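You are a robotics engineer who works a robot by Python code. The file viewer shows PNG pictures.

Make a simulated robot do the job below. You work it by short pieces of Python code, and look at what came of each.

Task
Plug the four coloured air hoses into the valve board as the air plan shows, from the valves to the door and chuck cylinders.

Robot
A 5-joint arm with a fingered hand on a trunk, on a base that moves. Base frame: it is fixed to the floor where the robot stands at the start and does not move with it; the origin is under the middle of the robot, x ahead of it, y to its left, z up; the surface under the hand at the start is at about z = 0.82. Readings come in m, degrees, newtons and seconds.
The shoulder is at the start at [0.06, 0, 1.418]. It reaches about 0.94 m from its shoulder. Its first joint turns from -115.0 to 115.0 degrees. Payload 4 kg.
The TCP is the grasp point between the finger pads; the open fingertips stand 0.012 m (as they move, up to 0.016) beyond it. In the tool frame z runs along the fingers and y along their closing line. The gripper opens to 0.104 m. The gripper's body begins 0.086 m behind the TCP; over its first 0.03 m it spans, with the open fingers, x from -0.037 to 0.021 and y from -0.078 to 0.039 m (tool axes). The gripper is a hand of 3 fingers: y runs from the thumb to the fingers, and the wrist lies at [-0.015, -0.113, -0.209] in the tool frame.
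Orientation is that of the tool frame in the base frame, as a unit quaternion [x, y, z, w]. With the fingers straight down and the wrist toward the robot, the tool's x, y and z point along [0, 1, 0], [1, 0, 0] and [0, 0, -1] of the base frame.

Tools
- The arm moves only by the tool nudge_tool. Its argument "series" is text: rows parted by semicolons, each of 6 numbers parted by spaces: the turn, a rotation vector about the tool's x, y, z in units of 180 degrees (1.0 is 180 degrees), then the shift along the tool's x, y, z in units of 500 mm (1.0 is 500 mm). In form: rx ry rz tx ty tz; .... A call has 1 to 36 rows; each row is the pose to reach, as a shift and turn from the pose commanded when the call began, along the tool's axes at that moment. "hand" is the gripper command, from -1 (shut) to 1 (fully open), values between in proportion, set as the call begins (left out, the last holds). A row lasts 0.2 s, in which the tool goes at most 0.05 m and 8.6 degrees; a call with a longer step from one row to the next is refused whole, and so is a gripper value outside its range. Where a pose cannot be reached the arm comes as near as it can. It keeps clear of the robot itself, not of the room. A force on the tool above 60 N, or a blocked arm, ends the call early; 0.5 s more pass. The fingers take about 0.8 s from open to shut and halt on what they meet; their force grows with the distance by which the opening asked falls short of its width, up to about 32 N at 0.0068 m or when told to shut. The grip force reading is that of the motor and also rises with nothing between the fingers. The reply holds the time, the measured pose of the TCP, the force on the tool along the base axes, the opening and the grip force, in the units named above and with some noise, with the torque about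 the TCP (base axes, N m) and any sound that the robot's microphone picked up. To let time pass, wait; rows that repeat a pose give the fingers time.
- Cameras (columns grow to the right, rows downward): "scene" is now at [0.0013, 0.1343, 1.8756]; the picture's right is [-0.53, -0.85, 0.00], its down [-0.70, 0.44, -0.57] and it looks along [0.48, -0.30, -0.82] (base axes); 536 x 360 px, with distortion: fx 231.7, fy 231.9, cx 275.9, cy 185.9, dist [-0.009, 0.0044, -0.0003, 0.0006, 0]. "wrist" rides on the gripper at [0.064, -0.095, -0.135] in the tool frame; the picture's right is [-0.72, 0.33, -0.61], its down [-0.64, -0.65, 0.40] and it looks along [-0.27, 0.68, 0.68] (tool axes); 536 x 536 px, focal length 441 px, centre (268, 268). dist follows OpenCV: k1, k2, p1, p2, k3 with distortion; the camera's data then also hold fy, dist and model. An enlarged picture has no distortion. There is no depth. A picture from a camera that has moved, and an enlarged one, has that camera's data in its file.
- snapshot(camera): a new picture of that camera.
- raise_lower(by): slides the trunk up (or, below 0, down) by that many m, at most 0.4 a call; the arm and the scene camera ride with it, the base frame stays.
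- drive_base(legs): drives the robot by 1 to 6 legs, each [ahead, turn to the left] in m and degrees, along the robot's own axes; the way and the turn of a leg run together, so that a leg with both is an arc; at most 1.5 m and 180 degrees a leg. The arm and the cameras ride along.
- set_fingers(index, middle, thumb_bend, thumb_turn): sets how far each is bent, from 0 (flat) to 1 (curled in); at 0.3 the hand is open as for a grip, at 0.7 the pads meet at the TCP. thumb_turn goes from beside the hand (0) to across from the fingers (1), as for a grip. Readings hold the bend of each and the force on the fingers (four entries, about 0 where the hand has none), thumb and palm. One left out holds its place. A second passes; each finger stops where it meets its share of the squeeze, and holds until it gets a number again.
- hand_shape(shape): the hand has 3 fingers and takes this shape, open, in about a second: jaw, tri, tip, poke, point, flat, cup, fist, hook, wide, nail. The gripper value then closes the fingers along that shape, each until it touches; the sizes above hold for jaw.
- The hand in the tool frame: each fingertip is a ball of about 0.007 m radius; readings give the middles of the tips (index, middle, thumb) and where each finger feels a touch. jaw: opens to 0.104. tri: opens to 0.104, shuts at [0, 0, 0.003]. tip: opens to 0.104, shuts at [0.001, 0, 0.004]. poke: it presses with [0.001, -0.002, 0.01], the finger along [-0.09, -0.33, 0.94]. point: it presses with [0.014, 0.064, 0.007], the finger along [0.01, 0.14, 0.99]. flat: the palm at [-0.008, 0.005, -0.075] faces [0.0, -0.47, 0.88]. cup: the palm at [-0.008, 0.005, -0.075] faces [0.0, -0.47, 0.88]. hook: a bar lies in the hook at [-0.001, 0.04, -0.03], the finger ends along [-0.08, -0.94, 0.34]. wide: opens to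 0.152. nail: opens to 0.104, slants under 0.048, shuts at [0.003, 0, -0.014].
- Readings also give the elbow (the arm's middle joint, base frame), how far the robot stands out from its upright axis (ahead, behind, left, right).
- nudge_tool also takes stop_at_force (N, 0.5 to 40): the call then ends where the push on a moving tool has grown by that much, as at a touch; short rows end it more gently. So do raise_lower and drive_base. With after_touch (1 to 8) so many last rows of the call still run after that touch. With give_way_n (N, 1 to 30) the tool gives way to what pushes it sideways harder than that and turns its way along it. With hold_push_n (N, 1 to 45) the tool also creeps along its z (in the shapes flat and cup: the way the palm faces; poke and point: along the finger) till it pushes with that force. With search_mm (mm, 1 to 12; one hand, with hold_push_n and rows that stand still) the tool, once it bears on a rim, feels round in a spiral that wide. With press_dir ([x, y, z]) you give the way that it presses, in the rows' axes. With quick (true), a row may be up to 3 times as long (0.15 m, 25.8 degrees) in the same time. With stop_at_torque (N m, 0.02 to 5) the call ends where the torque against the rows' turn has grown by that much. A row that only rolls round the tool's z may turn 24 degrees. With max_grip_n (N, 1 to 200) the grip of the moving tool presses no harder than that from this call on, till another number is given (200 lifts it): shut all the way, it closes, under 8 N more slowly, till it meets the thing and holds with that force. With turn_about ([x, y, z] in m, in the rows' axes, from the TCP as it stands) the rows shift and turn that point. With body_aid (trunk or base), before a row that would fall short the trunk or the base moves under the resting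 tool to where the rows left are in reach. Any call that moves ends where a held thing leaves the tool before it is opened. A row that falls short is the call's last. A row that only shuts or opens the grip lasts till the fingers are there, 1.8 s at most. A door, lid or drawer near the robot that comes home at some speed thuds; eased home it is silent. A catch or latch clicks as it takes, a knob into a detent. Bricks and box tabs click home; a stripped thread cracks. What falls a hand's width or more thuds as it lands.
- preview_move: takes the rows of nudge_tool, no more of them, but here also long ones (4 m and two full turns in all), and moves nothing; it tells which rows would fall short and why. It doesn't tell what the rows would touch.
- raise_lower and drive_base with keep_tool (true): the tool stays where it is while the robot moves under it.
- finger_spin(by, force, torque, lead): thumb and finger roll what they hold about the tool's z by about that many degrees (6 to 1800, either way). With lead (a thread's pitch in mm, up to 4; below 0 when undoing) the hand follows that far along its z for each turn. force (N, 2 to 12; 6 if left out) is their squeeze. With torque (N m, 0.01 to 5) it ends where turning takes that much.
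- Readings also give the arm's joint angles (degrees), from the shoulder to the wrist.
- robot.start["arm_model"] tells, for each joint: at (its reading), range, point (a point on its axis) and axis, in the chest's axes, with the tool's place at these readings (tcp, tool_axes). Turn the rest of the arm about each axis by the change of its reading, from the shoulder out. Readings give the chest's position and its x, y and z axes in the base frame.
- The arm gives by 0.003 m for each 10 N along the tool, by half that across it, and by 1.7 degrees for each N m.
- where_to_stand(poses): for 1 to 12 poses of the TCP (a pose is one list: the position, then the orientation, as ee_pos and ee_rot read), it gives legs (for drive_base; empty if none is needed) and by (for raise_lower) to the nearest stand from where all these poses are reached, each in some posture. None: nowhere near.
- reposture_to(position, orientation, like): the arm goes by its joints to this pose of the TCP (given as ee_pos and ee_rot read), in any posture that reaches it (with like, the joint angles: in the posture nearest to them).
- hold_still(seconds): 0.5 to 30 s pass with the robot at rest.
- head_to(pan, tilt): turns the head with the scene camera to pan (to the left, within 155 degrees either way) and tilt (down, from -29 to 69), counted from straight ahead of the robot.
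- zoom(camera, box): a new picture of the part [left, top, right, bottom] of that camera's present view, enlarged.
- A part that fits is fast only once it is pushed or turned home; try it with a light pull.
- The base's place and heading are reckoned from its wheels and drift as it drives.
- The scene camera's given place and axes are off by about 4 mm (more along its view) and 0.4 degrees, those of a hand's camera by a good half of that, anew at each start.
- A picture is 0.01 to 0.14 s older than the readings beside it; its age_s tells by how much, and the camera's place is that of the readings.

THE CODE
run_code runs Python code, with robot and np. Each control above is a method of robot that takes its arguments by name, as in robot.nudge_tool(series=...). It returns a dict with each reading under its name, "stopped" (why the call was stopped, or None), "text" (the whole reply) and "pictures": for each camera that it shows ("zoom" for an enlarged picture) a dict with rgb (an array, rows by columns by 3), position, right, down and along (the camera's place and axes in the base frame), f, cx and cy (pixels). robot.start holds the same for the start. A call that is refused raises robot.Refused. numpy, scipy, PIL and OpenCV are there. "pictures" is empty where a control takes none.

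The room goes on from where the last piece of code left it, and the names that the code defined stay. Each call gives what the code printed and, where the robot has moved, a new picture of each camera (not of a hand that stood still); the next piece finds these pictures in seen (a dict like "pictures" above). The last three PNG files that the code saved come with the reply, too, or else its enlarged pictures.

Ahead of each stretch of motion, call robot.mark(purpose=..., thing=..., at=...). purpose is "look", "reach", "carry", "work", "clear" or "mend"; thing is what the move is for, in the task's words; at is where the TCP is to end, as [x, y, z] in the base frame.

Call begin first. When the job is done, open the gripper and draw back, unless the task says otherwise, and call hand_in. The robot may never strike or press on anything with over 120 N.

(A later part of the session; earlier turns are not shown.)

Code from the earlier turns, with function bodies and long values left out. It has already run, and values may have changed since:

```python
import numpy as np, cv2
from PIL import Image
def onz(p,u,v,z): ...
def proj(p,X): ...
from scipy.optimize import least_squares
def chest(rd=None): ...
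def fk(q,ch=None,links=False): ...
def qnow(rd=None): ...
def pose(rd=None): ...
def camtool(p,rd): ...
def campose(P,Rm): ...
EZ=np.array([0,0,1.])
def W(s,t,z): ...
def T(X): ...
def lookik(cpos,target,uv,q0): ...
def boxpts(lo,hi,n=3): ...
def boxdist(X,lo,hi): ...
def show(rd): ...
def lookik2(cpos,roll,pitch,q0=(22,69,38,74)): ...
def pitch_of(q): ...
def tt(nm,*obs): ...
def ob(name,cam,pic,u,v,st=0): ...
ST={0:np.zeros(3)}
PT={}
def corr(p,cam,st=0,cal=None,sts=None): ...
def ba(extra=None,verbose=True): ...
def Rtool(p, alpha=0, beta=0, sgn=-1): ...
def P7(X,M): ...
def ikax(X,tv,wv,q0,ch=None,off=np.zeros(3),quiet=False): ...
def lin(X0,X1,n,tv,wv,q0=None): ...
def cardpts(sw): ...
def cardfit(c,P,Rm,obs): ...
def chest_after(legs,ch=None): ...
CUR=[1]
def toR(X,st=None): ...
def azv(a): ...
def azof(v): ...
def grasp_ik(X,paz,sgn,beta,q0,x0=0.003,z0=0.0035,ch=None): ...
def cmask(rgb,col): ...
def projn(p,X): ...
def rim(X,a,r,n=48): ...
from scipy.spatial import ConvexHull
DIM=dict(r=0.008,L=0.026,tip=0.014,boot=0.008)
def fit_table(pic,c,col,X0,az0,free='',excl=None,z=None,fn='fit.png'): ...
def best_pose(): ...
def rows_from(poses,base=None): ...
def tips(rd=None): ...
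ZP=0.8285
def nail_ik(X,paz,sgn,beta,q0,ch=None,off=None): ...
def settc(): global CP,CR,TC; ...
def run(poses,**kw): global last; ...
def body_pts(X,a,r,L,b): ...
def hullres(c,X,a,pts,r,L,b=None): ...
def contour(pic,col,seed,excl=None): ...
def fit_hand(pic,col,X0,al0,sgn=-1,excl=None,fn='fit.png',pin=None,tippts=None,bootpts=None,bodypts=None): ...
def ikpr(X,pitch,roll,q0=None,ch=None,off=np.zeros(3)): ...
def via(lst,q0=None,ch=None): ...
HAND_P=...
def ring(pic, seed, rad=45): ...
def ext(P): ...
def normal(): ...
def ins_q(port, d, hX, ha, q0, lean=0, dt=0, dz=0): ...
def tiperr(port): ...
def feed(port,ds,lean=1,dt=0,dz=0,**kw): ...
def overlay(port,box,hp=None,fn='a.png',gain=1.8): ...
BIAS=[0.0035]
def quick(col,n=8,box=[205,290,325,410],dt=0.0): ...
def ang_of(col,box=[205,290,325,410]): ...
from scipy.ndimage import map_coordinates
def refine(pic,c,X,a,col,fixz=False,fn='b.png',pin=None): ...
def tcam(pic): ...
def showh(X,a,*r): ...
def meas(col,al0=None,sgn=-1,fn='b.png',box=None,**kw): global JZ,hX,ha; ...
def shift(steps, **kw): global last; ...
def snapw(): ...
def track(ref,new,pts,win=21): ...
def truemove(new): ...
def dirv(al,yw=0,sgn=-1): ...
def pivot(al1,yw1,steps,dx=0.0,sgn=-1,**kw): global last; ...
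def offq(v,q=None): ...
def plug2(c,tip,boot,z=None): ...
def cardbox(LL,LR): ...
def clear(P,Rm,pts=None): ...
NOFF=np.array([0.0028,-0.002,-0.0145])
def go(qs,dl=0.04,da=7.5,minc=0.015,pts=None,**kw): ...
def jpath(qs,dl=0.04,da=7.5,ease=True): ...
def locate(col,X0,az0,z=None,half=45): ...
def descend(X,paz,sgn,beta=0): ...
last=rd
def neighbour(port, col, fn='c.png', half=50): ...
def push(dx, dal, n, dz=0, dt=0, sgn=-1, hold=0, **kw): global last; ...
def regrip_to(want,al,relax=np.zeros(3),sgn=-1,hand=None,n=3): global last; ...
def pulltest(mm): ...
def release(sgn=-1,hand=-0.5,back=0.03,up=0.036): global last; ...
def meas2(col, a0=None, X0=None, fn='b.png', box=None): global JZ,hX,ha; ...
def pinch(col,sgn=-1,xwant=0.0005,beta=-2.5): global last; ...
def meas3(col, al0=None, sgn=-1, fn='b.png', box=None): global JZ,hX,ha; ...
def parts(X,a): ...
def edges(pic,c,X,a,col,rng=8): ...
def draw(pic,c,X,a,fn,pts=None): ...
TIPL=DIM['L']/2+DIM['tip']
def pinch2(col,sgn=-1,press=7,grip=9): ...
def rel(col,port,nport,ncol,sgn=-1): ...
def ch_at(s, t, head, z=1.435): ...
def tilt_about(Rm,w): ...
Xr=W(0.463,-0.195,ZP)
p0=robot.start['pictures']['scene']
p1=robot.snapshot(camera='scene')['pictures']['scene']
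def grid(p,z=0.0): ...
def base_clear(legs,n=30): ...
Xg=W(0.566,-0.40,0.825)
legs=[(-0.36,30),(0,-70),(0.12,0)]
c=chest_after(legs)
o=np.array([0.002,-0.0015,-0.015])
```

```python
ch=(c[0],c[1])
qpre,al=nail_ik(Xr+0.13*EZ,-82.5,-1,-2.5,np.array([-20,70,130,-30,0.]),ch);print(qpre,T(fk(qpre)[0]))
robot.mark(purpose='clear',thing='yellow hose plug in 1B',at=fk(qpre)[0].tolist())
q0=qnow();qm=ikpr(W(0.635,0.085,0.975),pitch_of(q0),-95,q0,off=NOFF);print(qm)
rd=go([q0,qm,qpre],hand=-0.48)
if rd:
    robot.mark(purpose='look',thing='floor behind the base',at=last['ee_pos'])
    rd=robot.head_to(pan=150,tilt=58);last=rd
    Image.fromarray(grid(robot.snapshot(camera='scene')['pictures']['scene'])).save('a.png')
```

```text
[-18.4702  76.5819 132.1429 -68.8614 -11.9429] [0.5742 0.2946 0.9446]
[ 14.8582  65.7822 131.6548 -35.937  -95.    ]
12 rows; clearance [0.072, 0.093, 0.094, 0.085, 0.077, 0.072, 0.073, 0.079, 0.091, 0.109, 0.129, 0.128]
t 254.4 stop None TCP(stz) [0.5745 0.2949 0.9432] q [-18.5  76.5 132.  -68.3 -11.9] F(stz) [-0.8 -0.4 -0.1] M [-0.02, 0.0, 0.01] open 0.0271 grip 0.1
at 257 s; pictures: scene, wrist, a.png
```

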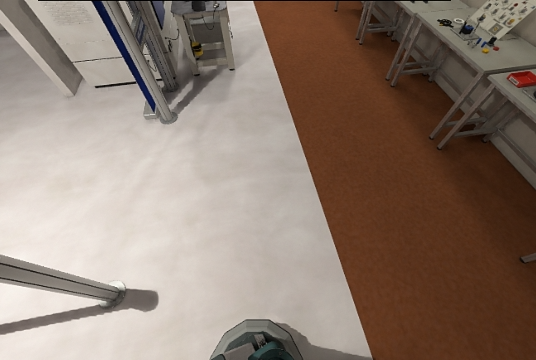

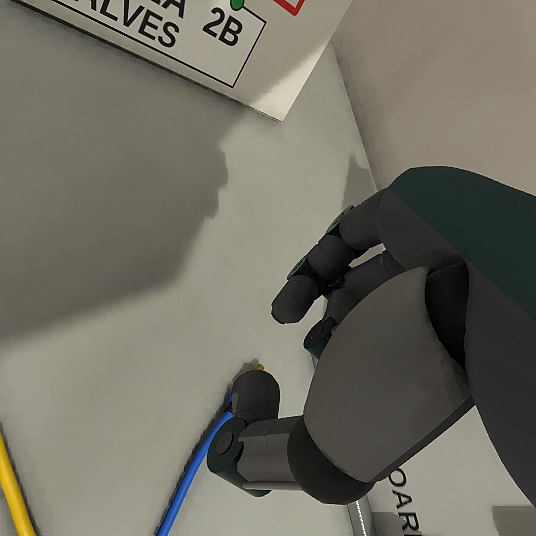

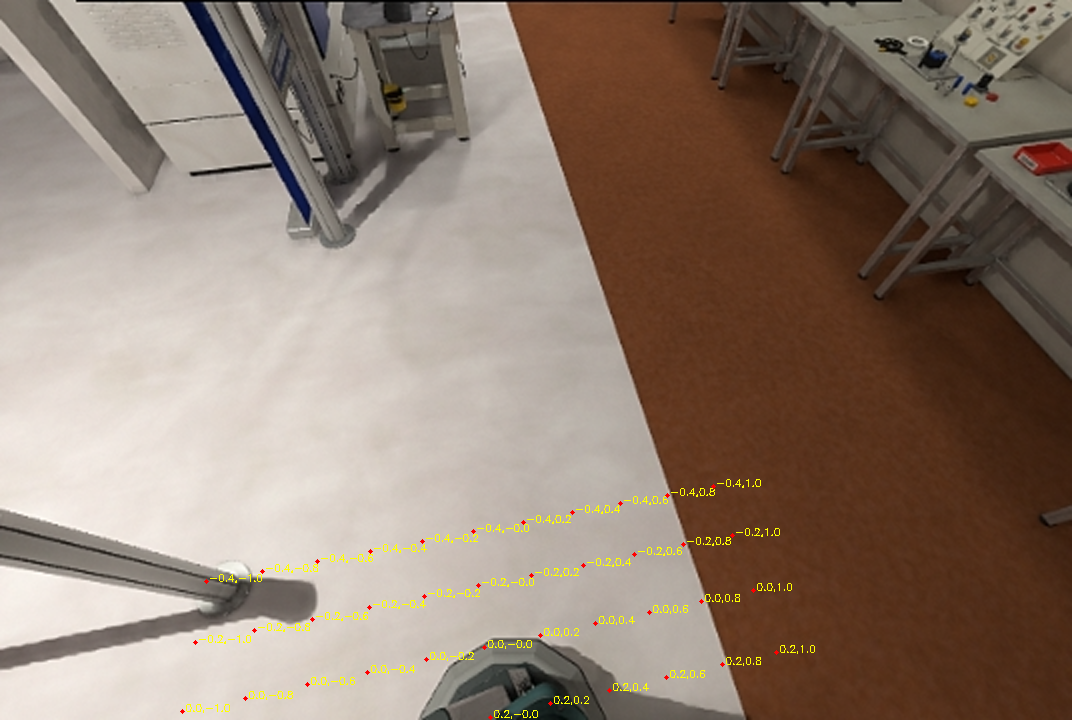

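```python
robot.mark(purpose='reach',thing='red hose plug',at=(Xr+0.13*EZ).tolist())
rd=robot.head_to(pan=15,tilt=54);last=rd
rd=robot.drive_base(legs=[[-0.36,30],[0,-70],[0.12,0]]);last=rd;show(rd);print(rd['robot x, y, heading'],T(chest()[0]),rd['text'][-200:])
S7=robot.snapshot(camera='scene')['pictures']['scene']
```

```text
t 266.6 stop None TCP(stz) [ 0.4663 -0.2076  0.9438] q [-18.4  76.5 132.  -68.3 -11.9] F(stz) [-0.3  0.  -0.7] M [0.0, 0.02, 0.02] open 0.0271 grip 0.2
[0.0537, -0.1893, -30.8] [ 0.085  -0.1774  1.4333] .8]
stands out: [0.46, 0.286, 0.326, 0.326]
chest position: [0.055, -0.1889, 1.4333]
chest axes: [[0.8587, -0.5125, 0.0001], [0.5125, 0.8587, -0.0001], [0.0, 0.0001, 1.0]]
head pan, tilt: [15.0, 54.1]
at 267 s; pictures: scene, wrist
```

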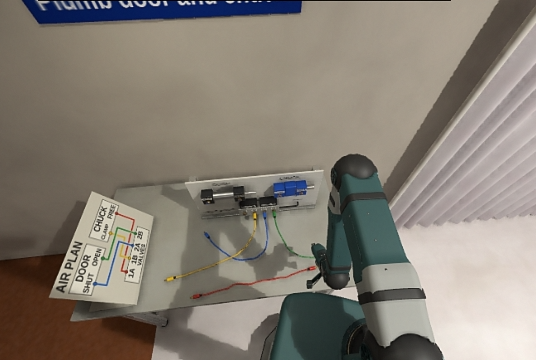

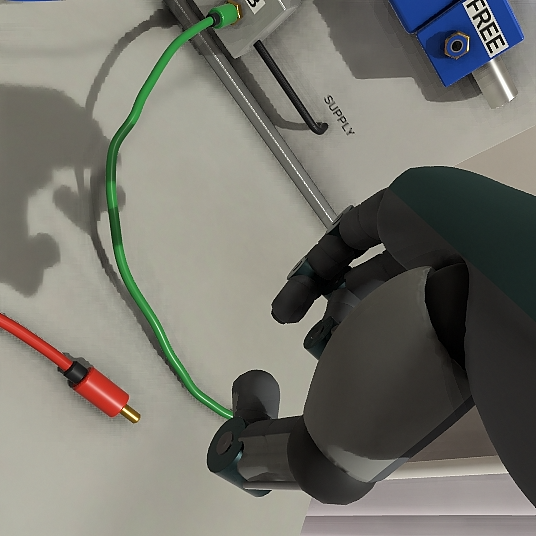

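```python
print(ST,CUR)
ST[2]=ST[1].copy();CUR[0]=2
Q1=robot.zoom(camera='scene',box=[195,175,255,235])['pictures']['zoom']
Q2=robot.zoom(camera='scene',box=[255,170,315,230])['pictures']['zoom']
Q3=robot.zoom(camera='wrist',box=[410,0,500,90])['pictures']['zoom']
def markports(z,cam,fn,gain=1.3):
    c=corr(z,cam);im=np.clip(z['rgb'].astype(float)*gain,0,255).astype(np.uint8).copy();out={}
    for k in ['1A','1B','2A','2B','SHUT','OPEN','CLAMP','FREE']:
        u,v=proj(c,toR(PT[k]))
        if 0<=u<im.shape[1] and 0<=v<im.shape[0]: cv2.drawMarker(im,(int(u),int(v)),(255,0,0),cv2.MARKER_CROSS,7,1);out[k]=(round(u,1),round(v,1))
    Image.fromarray(im).save(fn);print(im.shape,out)
markports(Q1,'s','a.png');markports(Q2,'s','b.png');markports(Q3,'w','c.png')
```

```text
{0: array([0., 0., 0.]), 1: array([-0.0013, -0.0049,  0.0043])} [1]
(357, 536, 3) {'1A': (np.float64(377.0), np.float64(239.5)), '1B': (np.float64(435.0), np.float64(233.3)), '2A': (np.float64(492.7), np.float64(227.2)), 'SHUT': (np.float64(155.3), np.float64(171.7)), 'OPEN': (np.float64(345.6), np.float64(152.8))}
(357, 536, 3) {'1A': (np.float64(19.3), np.float64(269.6)), '1B': (np.float64(77.4), np.float64(263.4)), '2A': (np.float64(135.2), np.float64(257.3)), '2B': (np.float64(192.6), np.float64(251.1)), 'CLAMP': (np.float64(226.8), np.float64(158.5)), 'FREE': (np.float64(357.4), np.float64(145.4))}
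(536, 536, 3) {'FREE': (np.float64(231.1), np.float64(224.5))}
at 267 s; pictures: a.png, b.png, c.png
```

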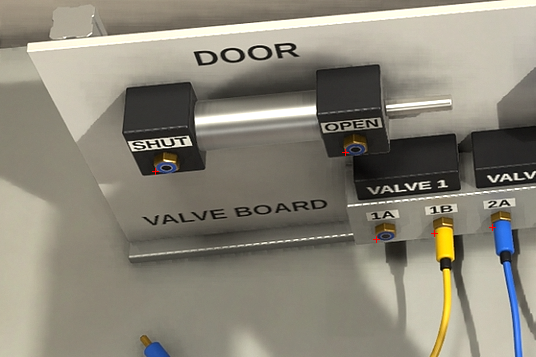

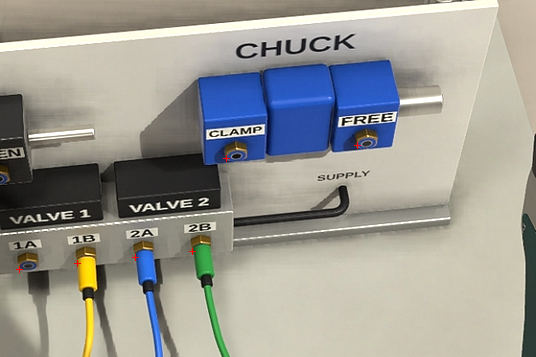

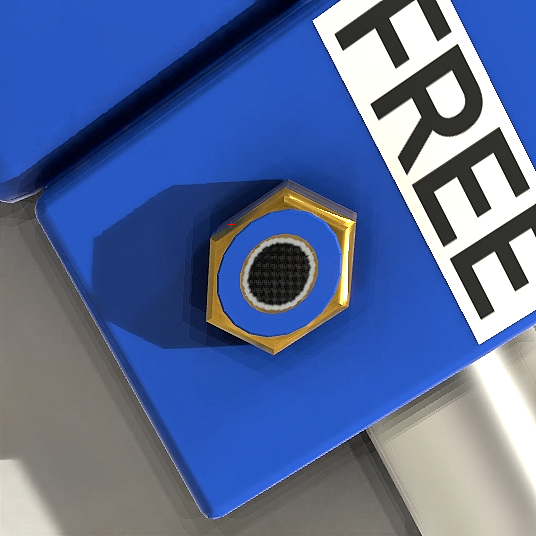

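```python
def crops(lst,fn,h=16,k=8):
    ims=[]
    for z,u,v in lst:
        M=np.array([[k,0,-(u-0.5-h)*k],[0,k,-(v-0.5-h)*k]],float)
        im=cv2.warpAffine(np.clip(z['rgb'].astype(float)*1.4,0,255).astype(np.uint8),M,(2*h*k,2*h*k),flags=cv2.INTER_CUBIC)
        cv2.drawMarker(im,(h*k,h*k),(255,0,0),cv2.MARKER_CROSS,9,1);ims.append(im)
    Image.fromarray(np.hstack(ims)).save(fn)
L_=[('SHUT',Q1,166.5,168.5),('OPEN',Q1,356.5,150),('1A',Q1,387,236.5),('CLAMP',Q2,236.5,156),('FREE',Q2,367,142.5)]
crops([l[1:] for l in L_],'a.png')
```

```text
at 267 s; pictures: a.png
```

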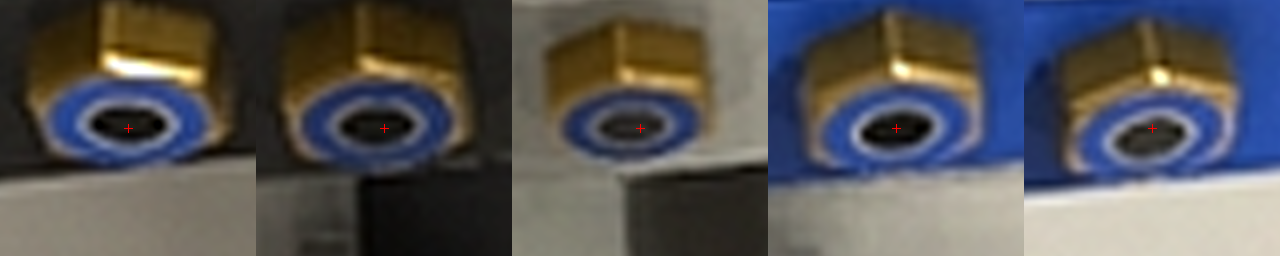

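```python
for n,z,u,v in [('SHUT',Q1,166.4,168.0),('OPEN',Q1,355.7,149.8),('1A',Q1,386.1,236.4),('CLAMP',Q2,236.4,156.2),('FREE',Q2,366.5,143.4)]: ob(n,'s',z,u,v,2)
ob('FREE','w',Q3,279.7,274.5,2)
ba(ext,verbose=False)
print({k:T(toR(PT[k])).round(4) for k in ['1A','1B','OPEN','FREE']},azof(normal()))
c_=corr(snapw(),'w');X0=onz(c_,103,391,ZP);print(T(X0))
Xr,azr=locate('red',X0,-82,half=50)
print(nail_ik(Xr,azr,-1,-2.5,qnow()))
```

```text
FREE w 2 [-9.2  1.4]
cost 42.43595712449712 n 208 w [ 0.0003 -0.0011  0.0016  0.0035 -0.0055 -0.0057] s [-0.0028  0.0008  0.0054  0.0069  0.0014 -0.    ] {1: array([-0.0016, -0.0057,  0.0052]), 2: array([-0.0022,  0.0016,  0.0064])}
{'1A': array([0.7432, 0.0877, 0.8862]), '1B': array([0.7436, 0.0399, 0.8863]), 'OPEN': array([0.7432, 0.0962, 1.0198]), 'FREE': array([ 0.7453, -0.1834,  1.0206])} 0.40504408380825224
[ 0.4701 -0.2025  0.8285]
red [ 0.4691 -0.2022  0.8285] az -82.9 r,L 0.0075 0.0276 inl 0.94
(array([-18.9675,  97.2792, 109.0051, -66.4271, -12.0121]), np.float64(7.720984786958263))
at 267 s; pictures: c.png
```

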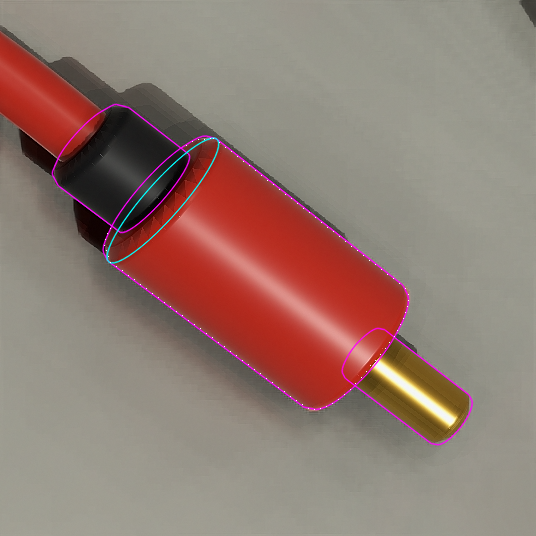

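```python
robot.mark(purpose='reach',thing='red hose plug',at=Xr.tolist())
qh,al=nail_ik(Xr+0.03*EZ,azr,-1,-2.5,qnow(),off=np.array([0.002,-0.0014,-0.015]))
rd=go([qnow(),qh],minc=0.01)
Xr,azr=locate('red',Xr,azr,half=55)
```

```text
4 rows; clearance [0.108, 0.075, 0.042, 0.028]
t 267.9 stop None TCP(stz) [ 0.4705 -0.2054  0.8454] q [-19.   93.  114.6 -67.8 -11.9] F(stz) [ 0.2 -0.8 -0.1] M [0.0, 0.01, -0.02] open 0.0271 grip 0.1
red [ 0.4678 -0.1913  0.8285] az -82.7 r,L 0.0075 0.0276 inl 0.29
at 268 s; pictures: scene, wrist, c.png
```

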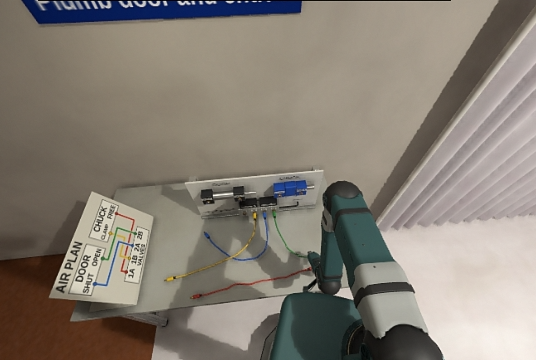

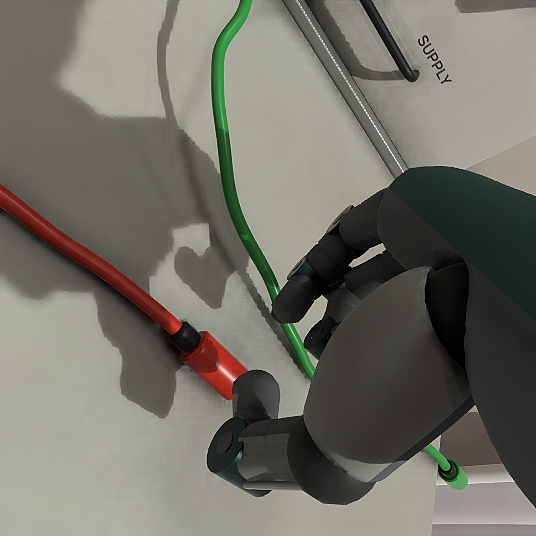

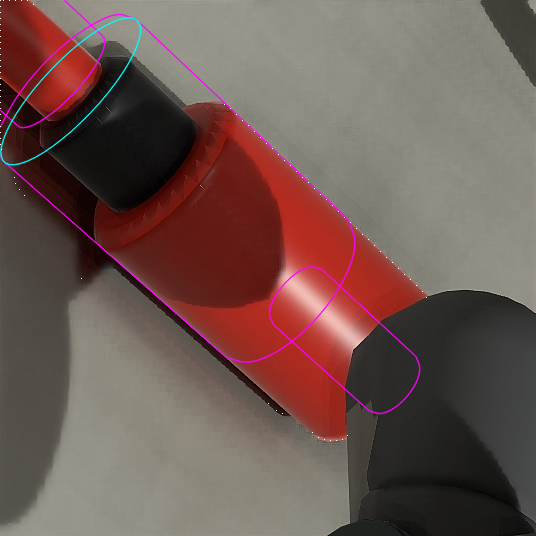

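```python
GZ1=robot.zoom(camera='wrist',box=[410,430,490,510])['pictures']['zoom']
Xr,azr=W(0.4691,-0.2022,ZP),-82.8
al=descend(Xr,azr,-1,-2.5)
P,Rm=best_pose();hX=Rm.T@(Xr-P);ha=Rm.T@azv(azr);print(hX,ha)
meas3('red')
Image.fromarray(GZ1['rgb']).save('c.png')
```

```text
alpha 7.750037023724864
t 268.8 stop None TCP(stz) [ 0.4719 -0.2049  0.8201] q [-19.2  96.7 109.9 -66.9 -11.8] F(stz) [0.5 0.6 0.4] M [-0.01, 0.0, -0.02] open 0.0271 grip 0.0
t 270.1 stop stopped in row 3: the force on the tool changed by as much as was asked; the commanded pose now lies on the row's line, as far along as the tool got TCP(stz) [ 0.4715 -0.2051  0.8134] q [-19.1  97.7 108.8 -66.7 -11.8] F(stz) [-0.1  0.7 -0.1] M [0.01, 0.03, -0.02] open 0.0272 grip 0.0
[[ 0.4901 -0.1981  0.8278]
 [ 0.4649 -0.2076  0.8622]
 [ 0.4482 -0.2035  0.8276]] [0.0, 0.0, 0.1, 0.1, 0.3, 0.0] [None, None, [0.0038, -0.0215, -0.0079]]
[ 0.0007 -0.0011 -0.0147] [-0.9909  0.0025  0.1344]
hand [ 0.0034 -0.0033 -0.0161] tip [-0.0236 -0.0033 -0.0126] alpha 7.5 yaw -0.0 [173, 47, 97] 0.5 268
at 270 s; pictures: scene, wrist, b.png, c.png
```

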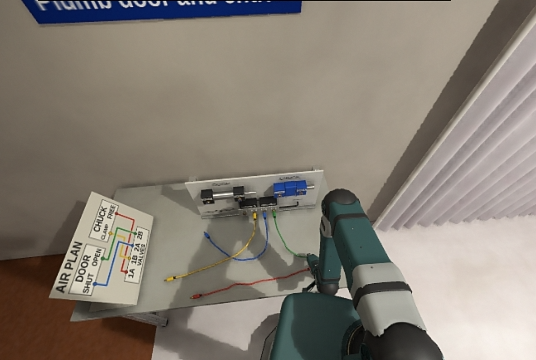

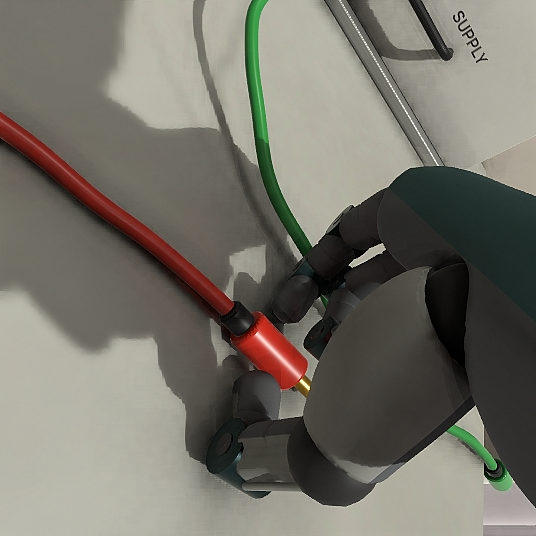

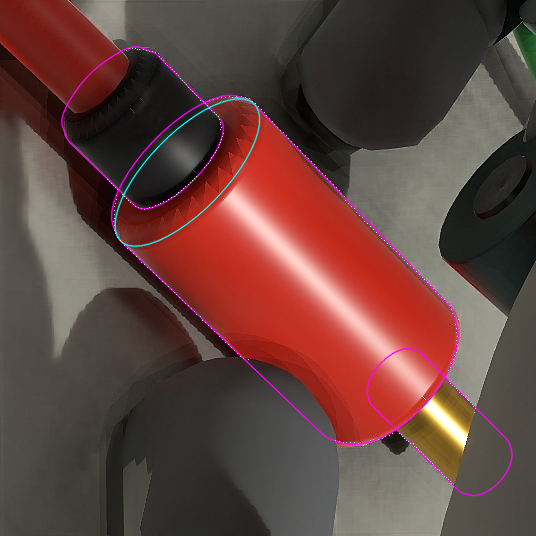

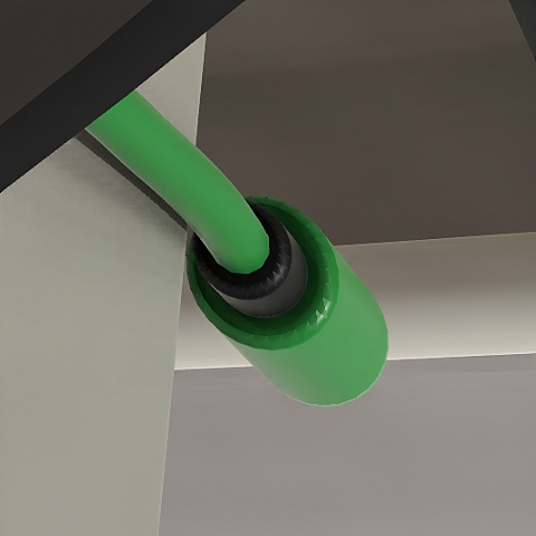

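```python
rd=pinch2('red')
meas3('red')
```

```text
t 270.7 stop None TCP(stz) [ 0.4712 -0.2041  0.8128] q [-19.1  97.8 108.8 -66.7 -11.8] F(stz) [1.1 0.4 4.9] M [0.03, 0.08, -0.02] open 0.0265 grip 0.0
[0.2, 0.0, 0.0, 0.1, 4.3, 0.1]
t 272.6 stop None TCP(stz) [ 0.4697 -0.2049  0.8132] q [-19.1  98.  108.7 -66.9 -11.8] F(stz) [-0.8 -0.4  6.9] M [0.04, -0.04, -0.01] open 0.0111 grip 8.8
[11.7, 0.1, 0.1, 0.0, 12.0, 0.0] [[0.0035, 0.0104, -0.0135], [-0.0084, -0.0039, -0.0551], [0.0032, -0.013, -0.0161]] [[0.005, 0.0081, -0.0117], None, [0.004, -0.0105, -0.0135]]
t 273.7 stop None TCP(stz) [ 0.4697 -0.2043  0.8331] q [-19.1  94.8 112.6 -67.7 -11.9] F(stz) [-1.   0.   0.4] M [-0.02, -0.01, 0.02] open 0.0099 grip 3.5
[4.7, 0.1, 0.1, 0.1, 4.8, 0.0] [[0.003, 0.0117, -0.0129], [-0.0094, -0.0032, -0.0557], [0.0015, -0.014, -0.0157]] [[0.0029, 0.0071, -0.0125], None, [0.0027, -0.0083, -0.0147]]
hand [ 0.0028 -0.0013 -0.0147] tip [-0.0241 -0.0028 -0.0111] alpha 7.7 yaw -3.1 [37, 19, 116] 1.18 79
at 274 s; pictures: scene, wrist, b.png
```

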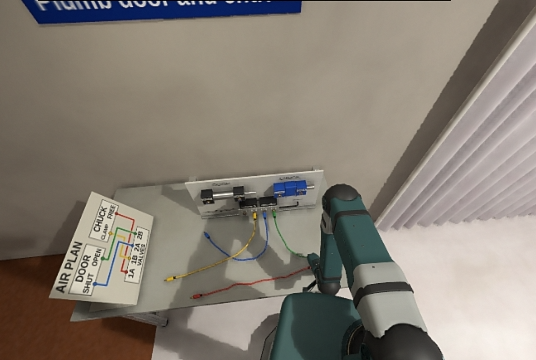

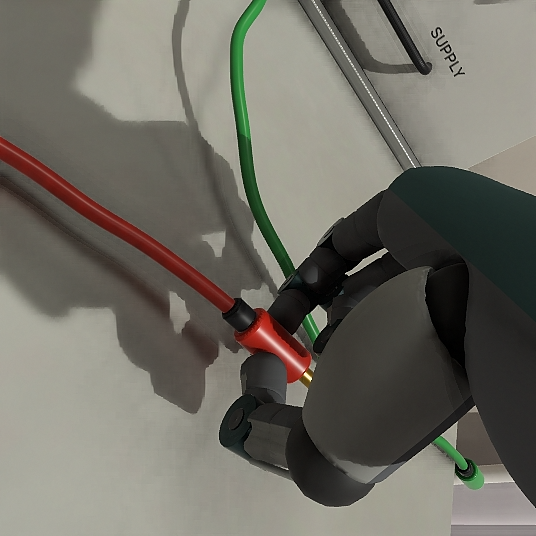

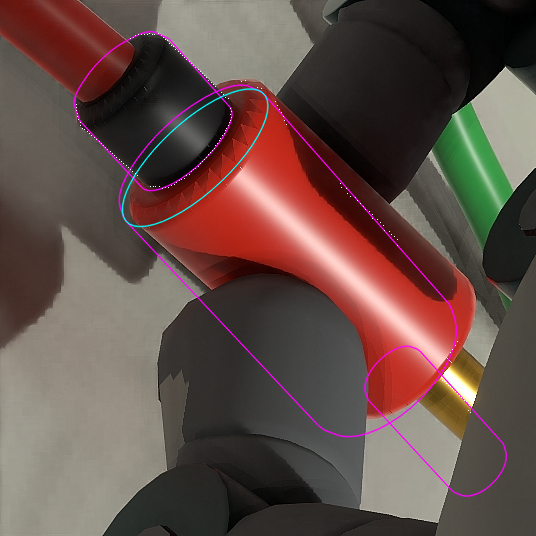

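```python
c=tcam(JZ)
for X0,al in [((0.003,-0.001,-0.0135),3),((0.003,0.0,-0.015),0),((0.003,0.0,-0.013),5)]:
    X,a=np.array(X0),dirv(al,0)
    for i in range(3): X,a,n,e=refine(JZ,c,X,a,'red',fn='b.png')
    showh(X,a,n,e)
for al in (0,5,10,15,20):
    a=dirv(al);q=ins_q('1A',0.003,np.array([0.003,-0.001,-0.0147]),a,np.array([-49,100,30,26,-74.]));print(al,q.round(0),clear(*fk(q),HAND_P))
```

```text
hand [ 0.0007  0.0026 -0.0114] tip [-0.0263  0.0022 -0.0089] alpha 5.3 yaw -0.8 [68, 0, 108] 0.7617377075550564
hand [ 0.0015  0.0016 -0.0135] tip [-0.0256  0.0018 -0.0114] alpha 4.5 yaw 0.4 [149, 34, 127] 0.4788220281395468
hand [ 0.0102 -0.0096 -0.0246] tip [-0.0153 -0.0047 -0.0169] alpha 16.6 yaw 10.4 [43, 1, 22] 0.6487561554403101
IK miss 0.013870265125203349 [-49.3366 110.5536  12.3057  49.3842 -63.1047]
0 [-49. 111.  12.  49. -63.] {'board': 0.049, 'cyl': 0.007, 'valve': 0.026, 'table': 0.055, 'card': 0.424}
IK miss 0.0060999438306547134 [-49.4495 110.7889  12.3057  47.2976 -65.6468]
5 [-49. 111.  12.  47. -66.] {'board': 0.049, 'cyl': 0.007, 'valve': 0.022, 'table': 0.052, 'card': 0.422}
IK miss 0.0015075228886104167 [-49.5482 111.0634  12.3057  45.1049 -68.1826]
10 [-50. 111.  12.  45. -68.] {'board': 0.05, 'cyl': 0.008, 'valve': 0.018, 'table': 0.05, 'card': 0.42}
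15 [-50. 111.  12.  43. -71.] {'board': 0.05, 'cyl': 0.009, 'valve': 0.013, 'table': 0.047, 'card': 0.417}
20 [-50. 100.  36.  26. -73.] {'board': 0.056, 'cyl': 0.023, 'valve': 0.015, 'table': 0.047, 'card': 0.419}
at 274 s; pictures: b.png
```

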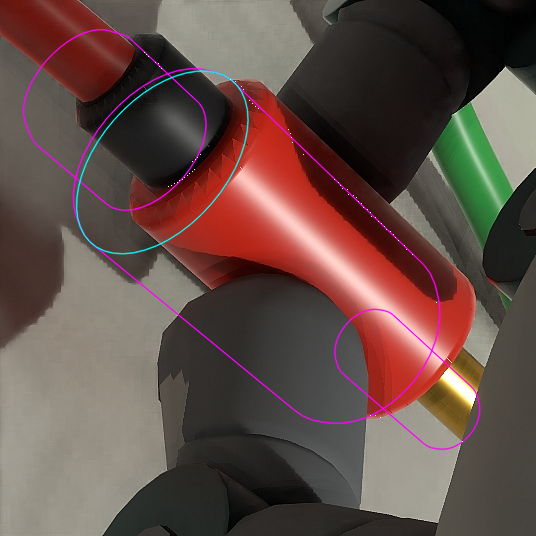

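```python
hX,ha=np.array([0.003,-0.0005,-0.0148]),dirv(4.5,0.4)
cp,cR=chest();ch2=(cp-0.11*EZ,cR);NB=normal()
for al,d in [(12,0.003),(15,0.003),(15,-0.025),(23,0.012)]:
    q=ikax(toR(PT['1A'])+NB*d,dirv(al),NB,np.array([-49,80,60,26,-74.]),ch2,off=hX+dirv(al)*TIPL);print(al,d,q.round(0),clear(*fk(q,ch2),HAND_P))
qs1=ikax(toR(PT['1A'])-NB*0.035+EZ*0.004,dirv(15),NB,q,ch2,off=hX+dirv(15)*TIPL);print(qs1,T(fk(qs1)[0]),pitch_of(qs1),pitch_of(qnow()))
```

```text
12 0.003 [-50.  84.  48.  37. -69.] {'board': 0.042, 'cyl': 0.001, 'valve': 0.012, 'table': 0.048, 'card': 0.416}
15 0.003 [-50.  82.  53.  31. -71.] {'board': 0.05, 'cyl': 0.009, 'valve': 0.013, 'table': 0.048, 'card': 0.417}
15 -0.025 [-51.  77.  63.  26. -70.] {'board': 0.078, 'cyl': 0.037, 'valve': 0.041, 'table': 0.048, 'card': 0.417}
23 0.012 [-49.  79.  61.  19. -75.] {'board': 0.048, 'cyl': 0.021, 'valve': 0.007, 'table': 0.047, 'card': 0.421}
[-51.1835  75.5702  66.8591  23.8534 -69.1438] [0.6878 0.0808 0.9884] 76.2819088923635 49.699091052816094
at 274 s; pictures: none, as the robot has not moved
```

```python
robot.mark(purpose='carry',thing='red hose plug to port 1A',at=toR(PT['1A']).tolist())
Xp=W(0.468,-0.195,ZP);off=np.array([0.003,-0.0008,-0.0148])
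best=min(((abs(nail_ik(Xp,a,-1,-2.5,qnow(),off=off)[1]-25),a) for a in range(-70,-30)));paz=best[1]
qa,al=nail_ik(Xp+0.012*EZ,paz,-1,-2.5,qnow(),off=off);qb,_=nail_ik(Xp-0.002*EZ,paz,-1,-2.5,qa,off=off);print(paz,al,qa)
rd=go([qnow(),qa],minc=0.003)
P=best_pose()[0];Pg_,Rg_=fk(qb)
rd=run([(P+(Pg_-P)*k,Rg_) for k in [0.4,0.75,1.0]],stop_at_force=3);print(tips(),rd['finger forces'],rd['touch'])
P,Rm=best_pose()
rd=run([(P+k*EZ,Rm) for k in [0.006,0.016,0.03]]);print(rd['finger forces'],rd['fingertips'],rd.get('touch'))
meas2('red',a0=dirv(20),X0=off)
```

```text
IK miss 1.9765617906246096e-05 [ -26.6774  127.3834   81.9064 -114.      -82.935 ]
IK miss 0.0002154128705960878 [ -26.951   127.5109   81.6734 -114.      -83.2243]
-61 24.909922659615386 [-22.4751  98.3546 110.8701 -75.0078 -35.9599]
5 rows; clearance [0.014, 0.012, 0.01, 0.009, 0.008]
t 275.5 stop None TCP(stz) [ 0.4725 -0.2019  0.8265] q [-22.4  98.6 110.5 -74.5 -36.6] F(stz) [-0.1 -0.2 -0.4] M [-0.03, 0.02, 0.0] open 0.0108 grip 4.0
t 277.1 stop stopped in row 3: the force on the tool changed by as much as was asked; the commanded pose now lies on the row's line, as far along as the tool got TCP(stz) [ 0.4727 -0.2011  0.8162] q [-22.3 100.4 108.2 -74.4 -35.9] F(stz) [-0.3 -0.5  2.5] M [0.03, 0.0, -0.02] open 0.0091 grip 5.5
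[[ 0.4787 -0.1895  0.8286]
 [ 0.4621 -0.1911  0.8727]
 [ 0.4572 -0.2023  0.8299]] [6.7, 0.1, 0.0, 0.0, 6.4, 0.0] [[0.0027, 0.0053, -0.0108], None, [0.0025, -0.0095, -0.0145]]
t 278.6 stop None TCP(stz) [ 0.4724 -0.2027  0.8461] q [-22.2  95.7 114.3 -75.7 -36.1] F(stz) [-0.2 -0.6 -0.9] M [-0.04, 0.01, 0.0] open 0.0096 grip 3.6
[4.2, 0.0, 0.0, 0.1, 4.0, 0.0] [[0.0032, 0.0102, -0.0146], [-0.009, -0.0032, -0.0557], [0.003, -0.0131, -0.0163]] [[0.0032, 0.0068, -0.0146], None, [0.0031, -0.0076, -0.0161]]
hand [ 0.0043 -0.0024 -0.0175] tip [-0.0209 -0.0035 -0.0075] alpha 21.6 yaw -2.4 [43, 26, 58] 1.38
at 279 s; pictures: scene, wrist, b.png
```

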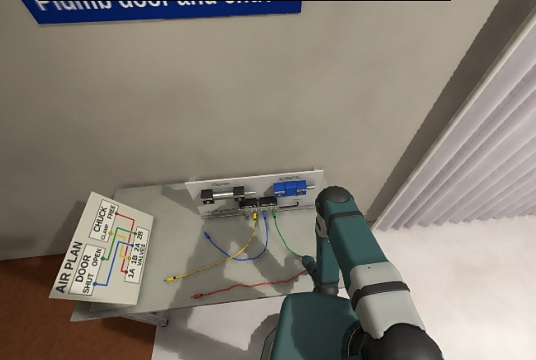

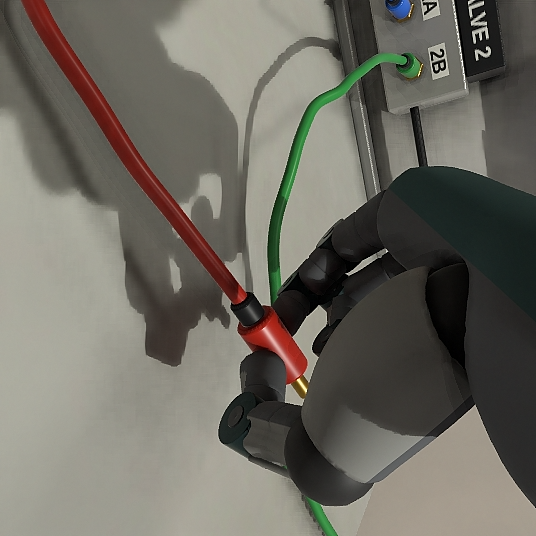

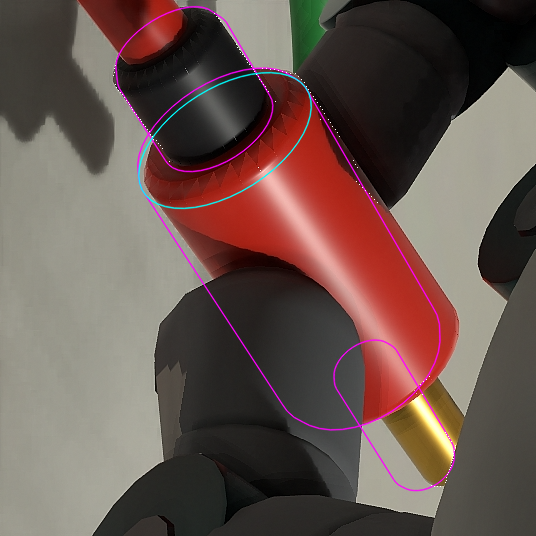

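```python
hX,ha=np.array([0.003,-0.0008,-0.016]),dirv(19,0)
cp,cR=chest();ch2=(cp-0.09*EZ,cR)
qs1=ikax(toR(PT['1A'])-NB*0.03+EZ*0.002,ha,NB,np.array([-50,76,66,20,-72.]),ch2,off=hX+ha*TIPL);print(qs1)
qs=via([(0.50,-0.16,0.93,52,-45),(0.585,-0.03,0.975,62,-62)])+[qs1];print(np.round(qs,0))
rd=go(qs,dl=0.045)
print(rd['finger forces'],rd['touch'])
rd=robot.raise_lower(by=-0.09);last=rd;show(rd);print(rd['finger forces'],rd['touch'])
JZ=robot.zoom(camera='wrist',box=[205,290,325,410])['pictures']['zoom'];Image.fromarray(JZ['rgb']).save('b.png')
```

```text
[-51.0078  78.0395  66.9895  17.6477 -71.4348]
[[-22.  96. 114. -76. -36.]
 [-29.  77. 123. -59. -45.]
 [-44.  66. 108. -23. -62.]
 [-51.  78.  67.  18. -71.]]
12 rows; clearance [0.046, 0.08, 0.098, 0.107, 0.118, 0.129, 0.136, 0.132, 0.108, 0.081, 0.056, 0.046]
t 284.4 stop None TCP(stz) [0.6929 0.08   0.9677] q [-50.9  77.7  67.9  16.9 -71.7] F(stz) [-1.  -0.5 -0.7] M [0.01, 0.0, -0.04] open 0.0088 grip 3.7
[6.3, 0.0, 0.0, 0.1, 6.1, 0.1] [[0.0028, 0.0069, -0.0141], None, [0.0019, -0.0078, -0.0148]]
t 286.1 stop None TCP(stz) [0.6929 0.0793 0.8786] q [-50.9  77.9  67.7  16.8 -71.7] F(stz) [0.2 0.2 0.3] M [0.01, 0.03, 0.02] open 0.0095 grip 4.5
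[5.0, 0.0, 0.1, 0.0, 5.1, 0.0] [[0.0036, 0.0067, -0.0141], None, [0.0024, -0.0079, -0.0148]]
at 286 s; pictures: scene, wrist, b.png
```

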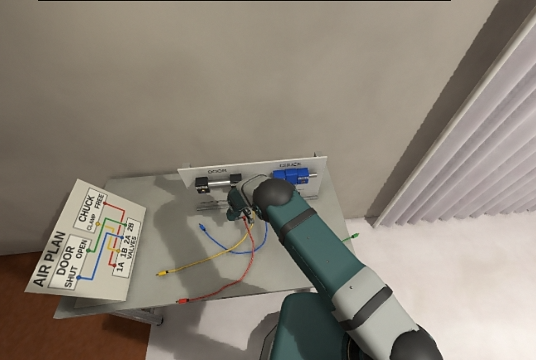

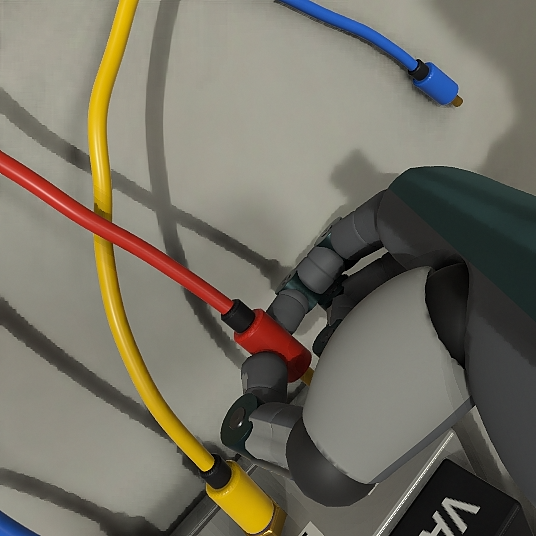

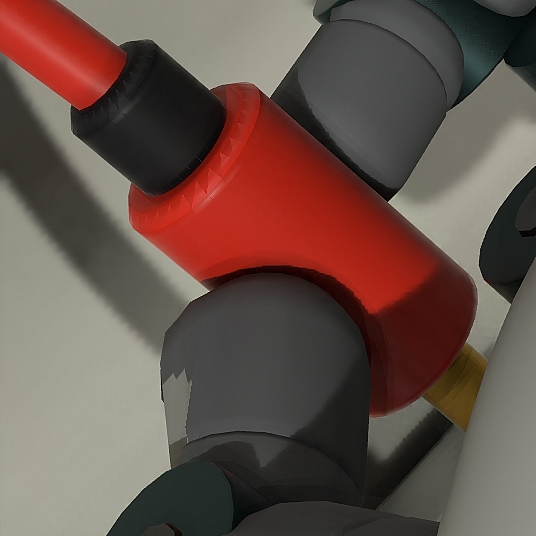

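```python
hX,ha=np.array([0.003,-0.0005,-0.0148]),dirv(3,2)
meas3('red')
e=tiperr('1A');n=neighbour('1B','yellow');print(e*1000-n)
print(last['finger forces'])
```

```text
hand [ 0.0024  0.     -0.0154] tip [-0.0247  0.0008 -0.0139] alpha 3.0 yaw 1.6 [150, 31, 125] 0.45 260
tip - port (in,left,up) mm [-31.8   3.8   9.5] dir deg [ 9.4 13.2]
seated yellow appears off by [-3.5  3.2  5.4] dir [0.3 6.4] [149, 3, 155] 0.66
[-28.2309   0.605    4.126 ]
[5.0, 0.0, 0.1, 0.0, 5.1, 0.0]
at 286 s; pictures: b.png, c.png
```

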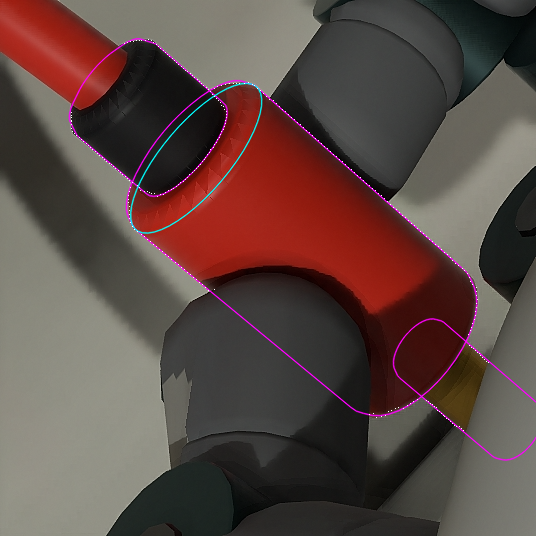

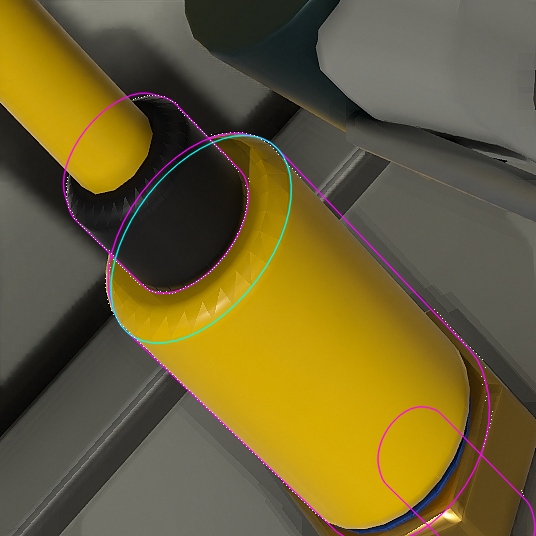

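```python
print(DIM,BIAS)
def neighbour2(port,col,x0=(0.5,0,2),fn='c.png',half=50):
    NB=normal();MB=np.array([NB,np.cross(EZ,NB),EZ]);X0=toR(PT[port])-NB*0.0145;c=corr(snapw(),'w');u,v=proj(c,X0);u=int(np.clip(u,half,536-half));v=int(np.clip(v,half,536-half))
    p=robot.zoom(camera='wrist',box=[u-half,v-half,u+half,v+half])['pictures']['zoom'];c=corr(p,'w');best=None
    vd=X0-c['position'];vd/=np.linalg.norm(vd)
    for dl,du in [(0,0),(1.2,0),(-1.2,0),(0,1.5),(0,-1.5),(2.4,0)]:
      for dv in (0,):
        X,a=X0+MB.T@(np.array(x0)+[0,dl,du])/1000+vd*(BIAS[0]+dv),NB
        for i in range(2): X,a,n,e=refine(p,c,X,a,col,fn=fn)
        E=edges(p,c,X,a,col,5);sc=0
        for S_,e_ in zip(parts(X,a),E):
            if len(e_): eq=ConvexHull(projn(c,S_)).equations;sc+=(abs((e_@eq[:,:2].T+eq[:,2]).max(1))<1.2).sum()
        if best is None or sc>best[0]: best=(sc,X,a)
    X,a,n,e=refine(p,c,best[1],best[2],col,fn=fn);X=X-vd*BIAS[0]
    err=MB@(X+a*0.0145-toR(PT[port]))*1000
    print('seated',col,'appears off by',err.round(1),'dir',np.degrees(MB@a)[1:].round(1),n,round(e,2),best[0]);return err
n=neighbour2('1B','yellow')
```

```text
{'r': 0.0075, 'L': np.float64(0.02763752199262045), 'tip': np.float64(0.013354108552856655), 'boot': np.float64(0.009189823345696199), 'b': np.float64(0.0011558717397562998), 'rb': np.float64(0.004763557005003227), 'bb': np.float64(0.0015404275343307236)} [0.0025]
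seated yellow appears off by [-0.9  2.7  2.6] dir [-0.2  5.9] [185, 4, 149] 0.56 160
at 286 s; pictures: c.png
```

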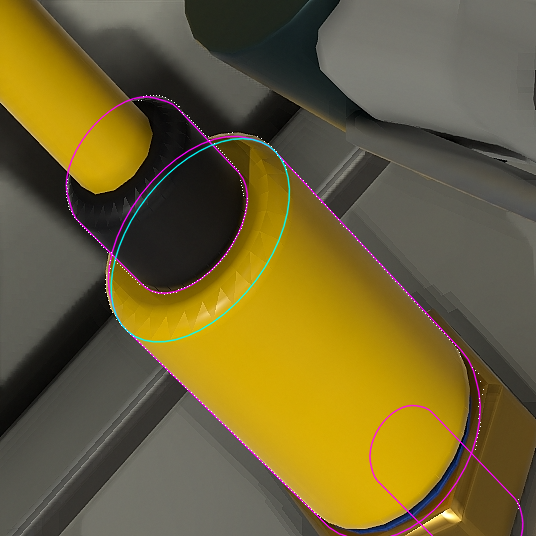

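```python
X0=toR(PT['1B'])-NB*0.0145;c=corr(snapw(),'w');u,v=proj(c,X0);half=50;u=int(np.clip(u,half,536-half));v=int(np.clip(v,half,536-half))
pz=robot.zoom(camera='wrist',box=[u-half,v-half,u+half,v+half])['pictures']['zoom'];cz=corr(pz,'w')
def snap_pts(pic,poly,rng=5,step=4):
    img=np.log(cv2.GaussianBlur(pic['rgb'].astype(np.float32),(0,0),0.8)+12);out=[]
    for a,b in zip(poly,poly[1:]):
        a,b=np.array(a,float),np.array(b,float);tg=(b-a)/np.linalg.norm(b-a);n=np.array([tg[1],-tg[0]])
        for t in np.arange(0,np.linalg.norm(b-a),step):
            p=a+tg*t;d=np.arange(-rng,rng+0.1,0.5);Q=p[None,None]+d[:,None,None]*n+np.array([-2,0,2])[None,:,None]*tg-0.5
            pr=np.stack([map_coordinates(img[...,ch],[Q[...,1],Q[...,0]],order=1,mode='nearest').mean(1) for ch in range(3)],1)
            g=np.linalg.norm(pr[2:]-pr[:-2],axis=1);out.append(p+n*d[np.argmax(g)+1])
    return np.array(out)
body=np.vstack([snap_pts(pz,pl,3) for pl in [[(108,270),(110,300),(128,332),(220,425),(315,517),(335,526),(360,529),(400,517),(435,488),(460,448),(469,405),(467,375),(455,345),(370,250),(285,152),(262,138),(235,134),(215,138)]]])
boot=np.vstack([snap_pts(pz,pl,3) for pl in [[(72,222),(100,253),(132,284),(160,293),(195,283),(228,252),(246,210),(245,175),(215,143),(183,108)]]])
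MB=np.array([NB,np.cross(EZ,NB),EZ])
def fitpts(c,X0,a0,sets,wdir=0.0):
    def un(x):
        a=a0+MB[1]*x[3]*50+MB[2]*x[4]*50;return X0+x[:3],a/np.linalg.norm(a)
    def f(x):
        r=[]
        for S_,e in zip(parts(*un(x)),sets):
            if e is not None: eq=ConvexHull(projn(c,S_)).equations;r+=list((e@eq[:,:2].T+eq[:,2]).max(1))
        return np.r_[r,np.repeat(x[3:]*wdir,50)]
    x=np.zeros(5)
    for fs in (8,2,1): s=least_squares(f,x,loss='cauchy',f_scale=fs,x_scale=1e-3);x=s.x
    return un(x)+(np.median(abs(s.fun[:-100])),)
for w in (1e5,0):
    X,a,e_=fitpts(cz,X0,NB,[body,None,boot],w);draw(pz,cz,X,a,'c.png',np.vstack([body,boot]).repeat(3,0))
    d=X-cz['position'];X=X-d/np.linalg.norm(d)*BIAS[0];n=MB@(X+a*0.0145-toR(PT['1B']))*1000;print(n.round(1),np.degrees(MB@a)[1:].round(1),e_)
```

```text
[-4.5  2.9  3.4] [-0.  0.] 2.249455925138328
[-2.   2.6  1.7] [-0.7  2.4] 0.3875086707668487
at 286 s; pictures: c.png
```

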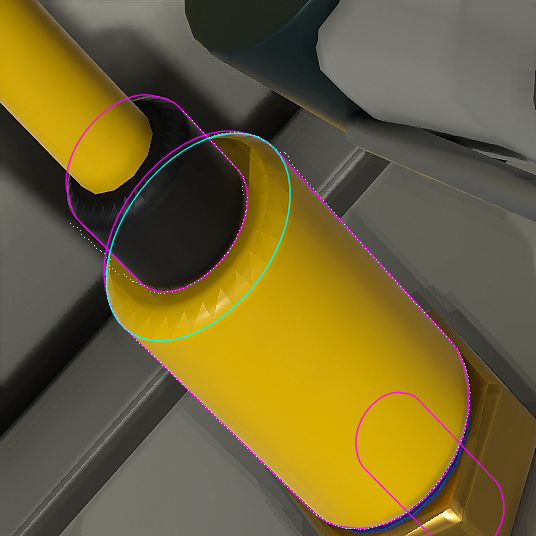

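```python
NREF={'1B':(X+ (X-cz['position'])/np.linalg.norm(X-cz['position'])*BIAS[0],a)}
def neighbour3(port,col,fn='c.png',half=50):
    X,a=NREF[port];c=corr(snapw(),'w');u,v=proj(c,X);u=int(np.clip(u,half,536-half));v=int(np.clip(v,half,536-half))
    p=robot.zoom(camera='wrist',box=[u-half,v-half,u+half,v+half])['pictures']['zoom'];c=corr(p,'w')
    for rng,rear in [(14,1),(8,1),(4,0),(3,0)]:
        E=edges(p,c,X,a,col,rng)
        if rear:
            f0,r0=proj(c,X+a*0.014),proj(c,X-a*0.014);E[0]=E[0][(E[0]-r0)@(f0-r0)/np.sum((f0-r0)**2)<0.6]
            rr=np.array([c['right'],c['down']])
            def f(x): return np.concatenate([(e@(eq:=ConvexHull(projn(c,S_)).equations)[:,:2].T+eq[:,2]).max(1) for S_,e in zip(parts(X+x@rr,a)[::2],E[::2])])
            X=X+least_squares(f,np.zeros(2),loss='cauchy',f_scale=2,x_scale=1e-3).x@rr
        else: X,a,e_=fitpts(c,X,a,[E[0],None,E[2]],30)
    draw(p,c,X,a,fn,np.vstack(E[::2]).repeat(3,0));d=X-c['position'];Xc=X-d/np.linalg.norm(d)*BIAS[0]
    n=MB@(Xc+a*0.0145-toR(PT[port]))*1000;print('seated',col,n.round(1),np.degrees(MB@a)[1:].round(1),round(e_,2));return n
def tip_to(port,n,rel_,lean,yw,steps=(0.5,0.85,1,1),sgn=-1,**kw):
    # tip to rel_ (mm, against the neighbour's offset n) with the port's axis at (lean,yw) in the hand
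    global last
    P,Rm=best_pose();off=hX+ha*TIPL
    q0=ikax(P+Rm@off,Rm.T@NB,NB,qnow(),off=off);q1=ikax(toR(PT[port])+MB.T@(n+np.array(rel_))/1000,dirv(lean,yw,sgn),NB,q0,off=off)
    print(clear(*fk(q1),HAND_P))
    rd=robot.nudge_tool(series=rows_from([fk(q0+(q1-q0)*k) for k in steps],fk(q0)),**kw);last=rd;show(rd);print(rd['finger forces'],rd.get('touch'));return rd
robot.mark(purpose='work',thing='red hose plug into port 1A',at=toR(PT['1A']).tolist())
rd=tip_to('1A',n,(-4,0,0),16,0)
meas2('red');e=tiperr('1A')*1000;n=neighbour3('1B','yellow');print('relative',(e-n).round(1))
```

```text
{'board': 0.062, 'cyl': 0.02, 'valve': 0.022, 'table': 0.044, 'card': 0.418}
t 288.1 stop None TCP(stz) [0.7184 0.0789 0.8708] q [-49.8  84.1  54.2  27.3 -71.1] F(stz) [-0.1  1.   0. ] M [0.0, -0.04, 0.02] open 0.0095 grip 4.0
[5.6, 0.0, 0.0, 0.0, 5.5, 0.0] [[0.0029, 0.007, -0.0138], None, [0.0014, -0.008, -0.0155]]
hand [ 0.0025 -0.     -0.0153] tip [-0.0245 -0.0004 -0.012 ] alpha 6.9 yaw -0.9 [147, 38, 127] 0.42
tip - port (in,left,up) mm [-4.9  0.9  0.2] dir deg [3.9 8.2]
seated yellow [0.3 2.  1.5] [-0.5  2.6] 0.28
relative [-5.2 -1.1 -1.3]
at 290 s; pictures: scene, wrist, b.png, c.png
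```

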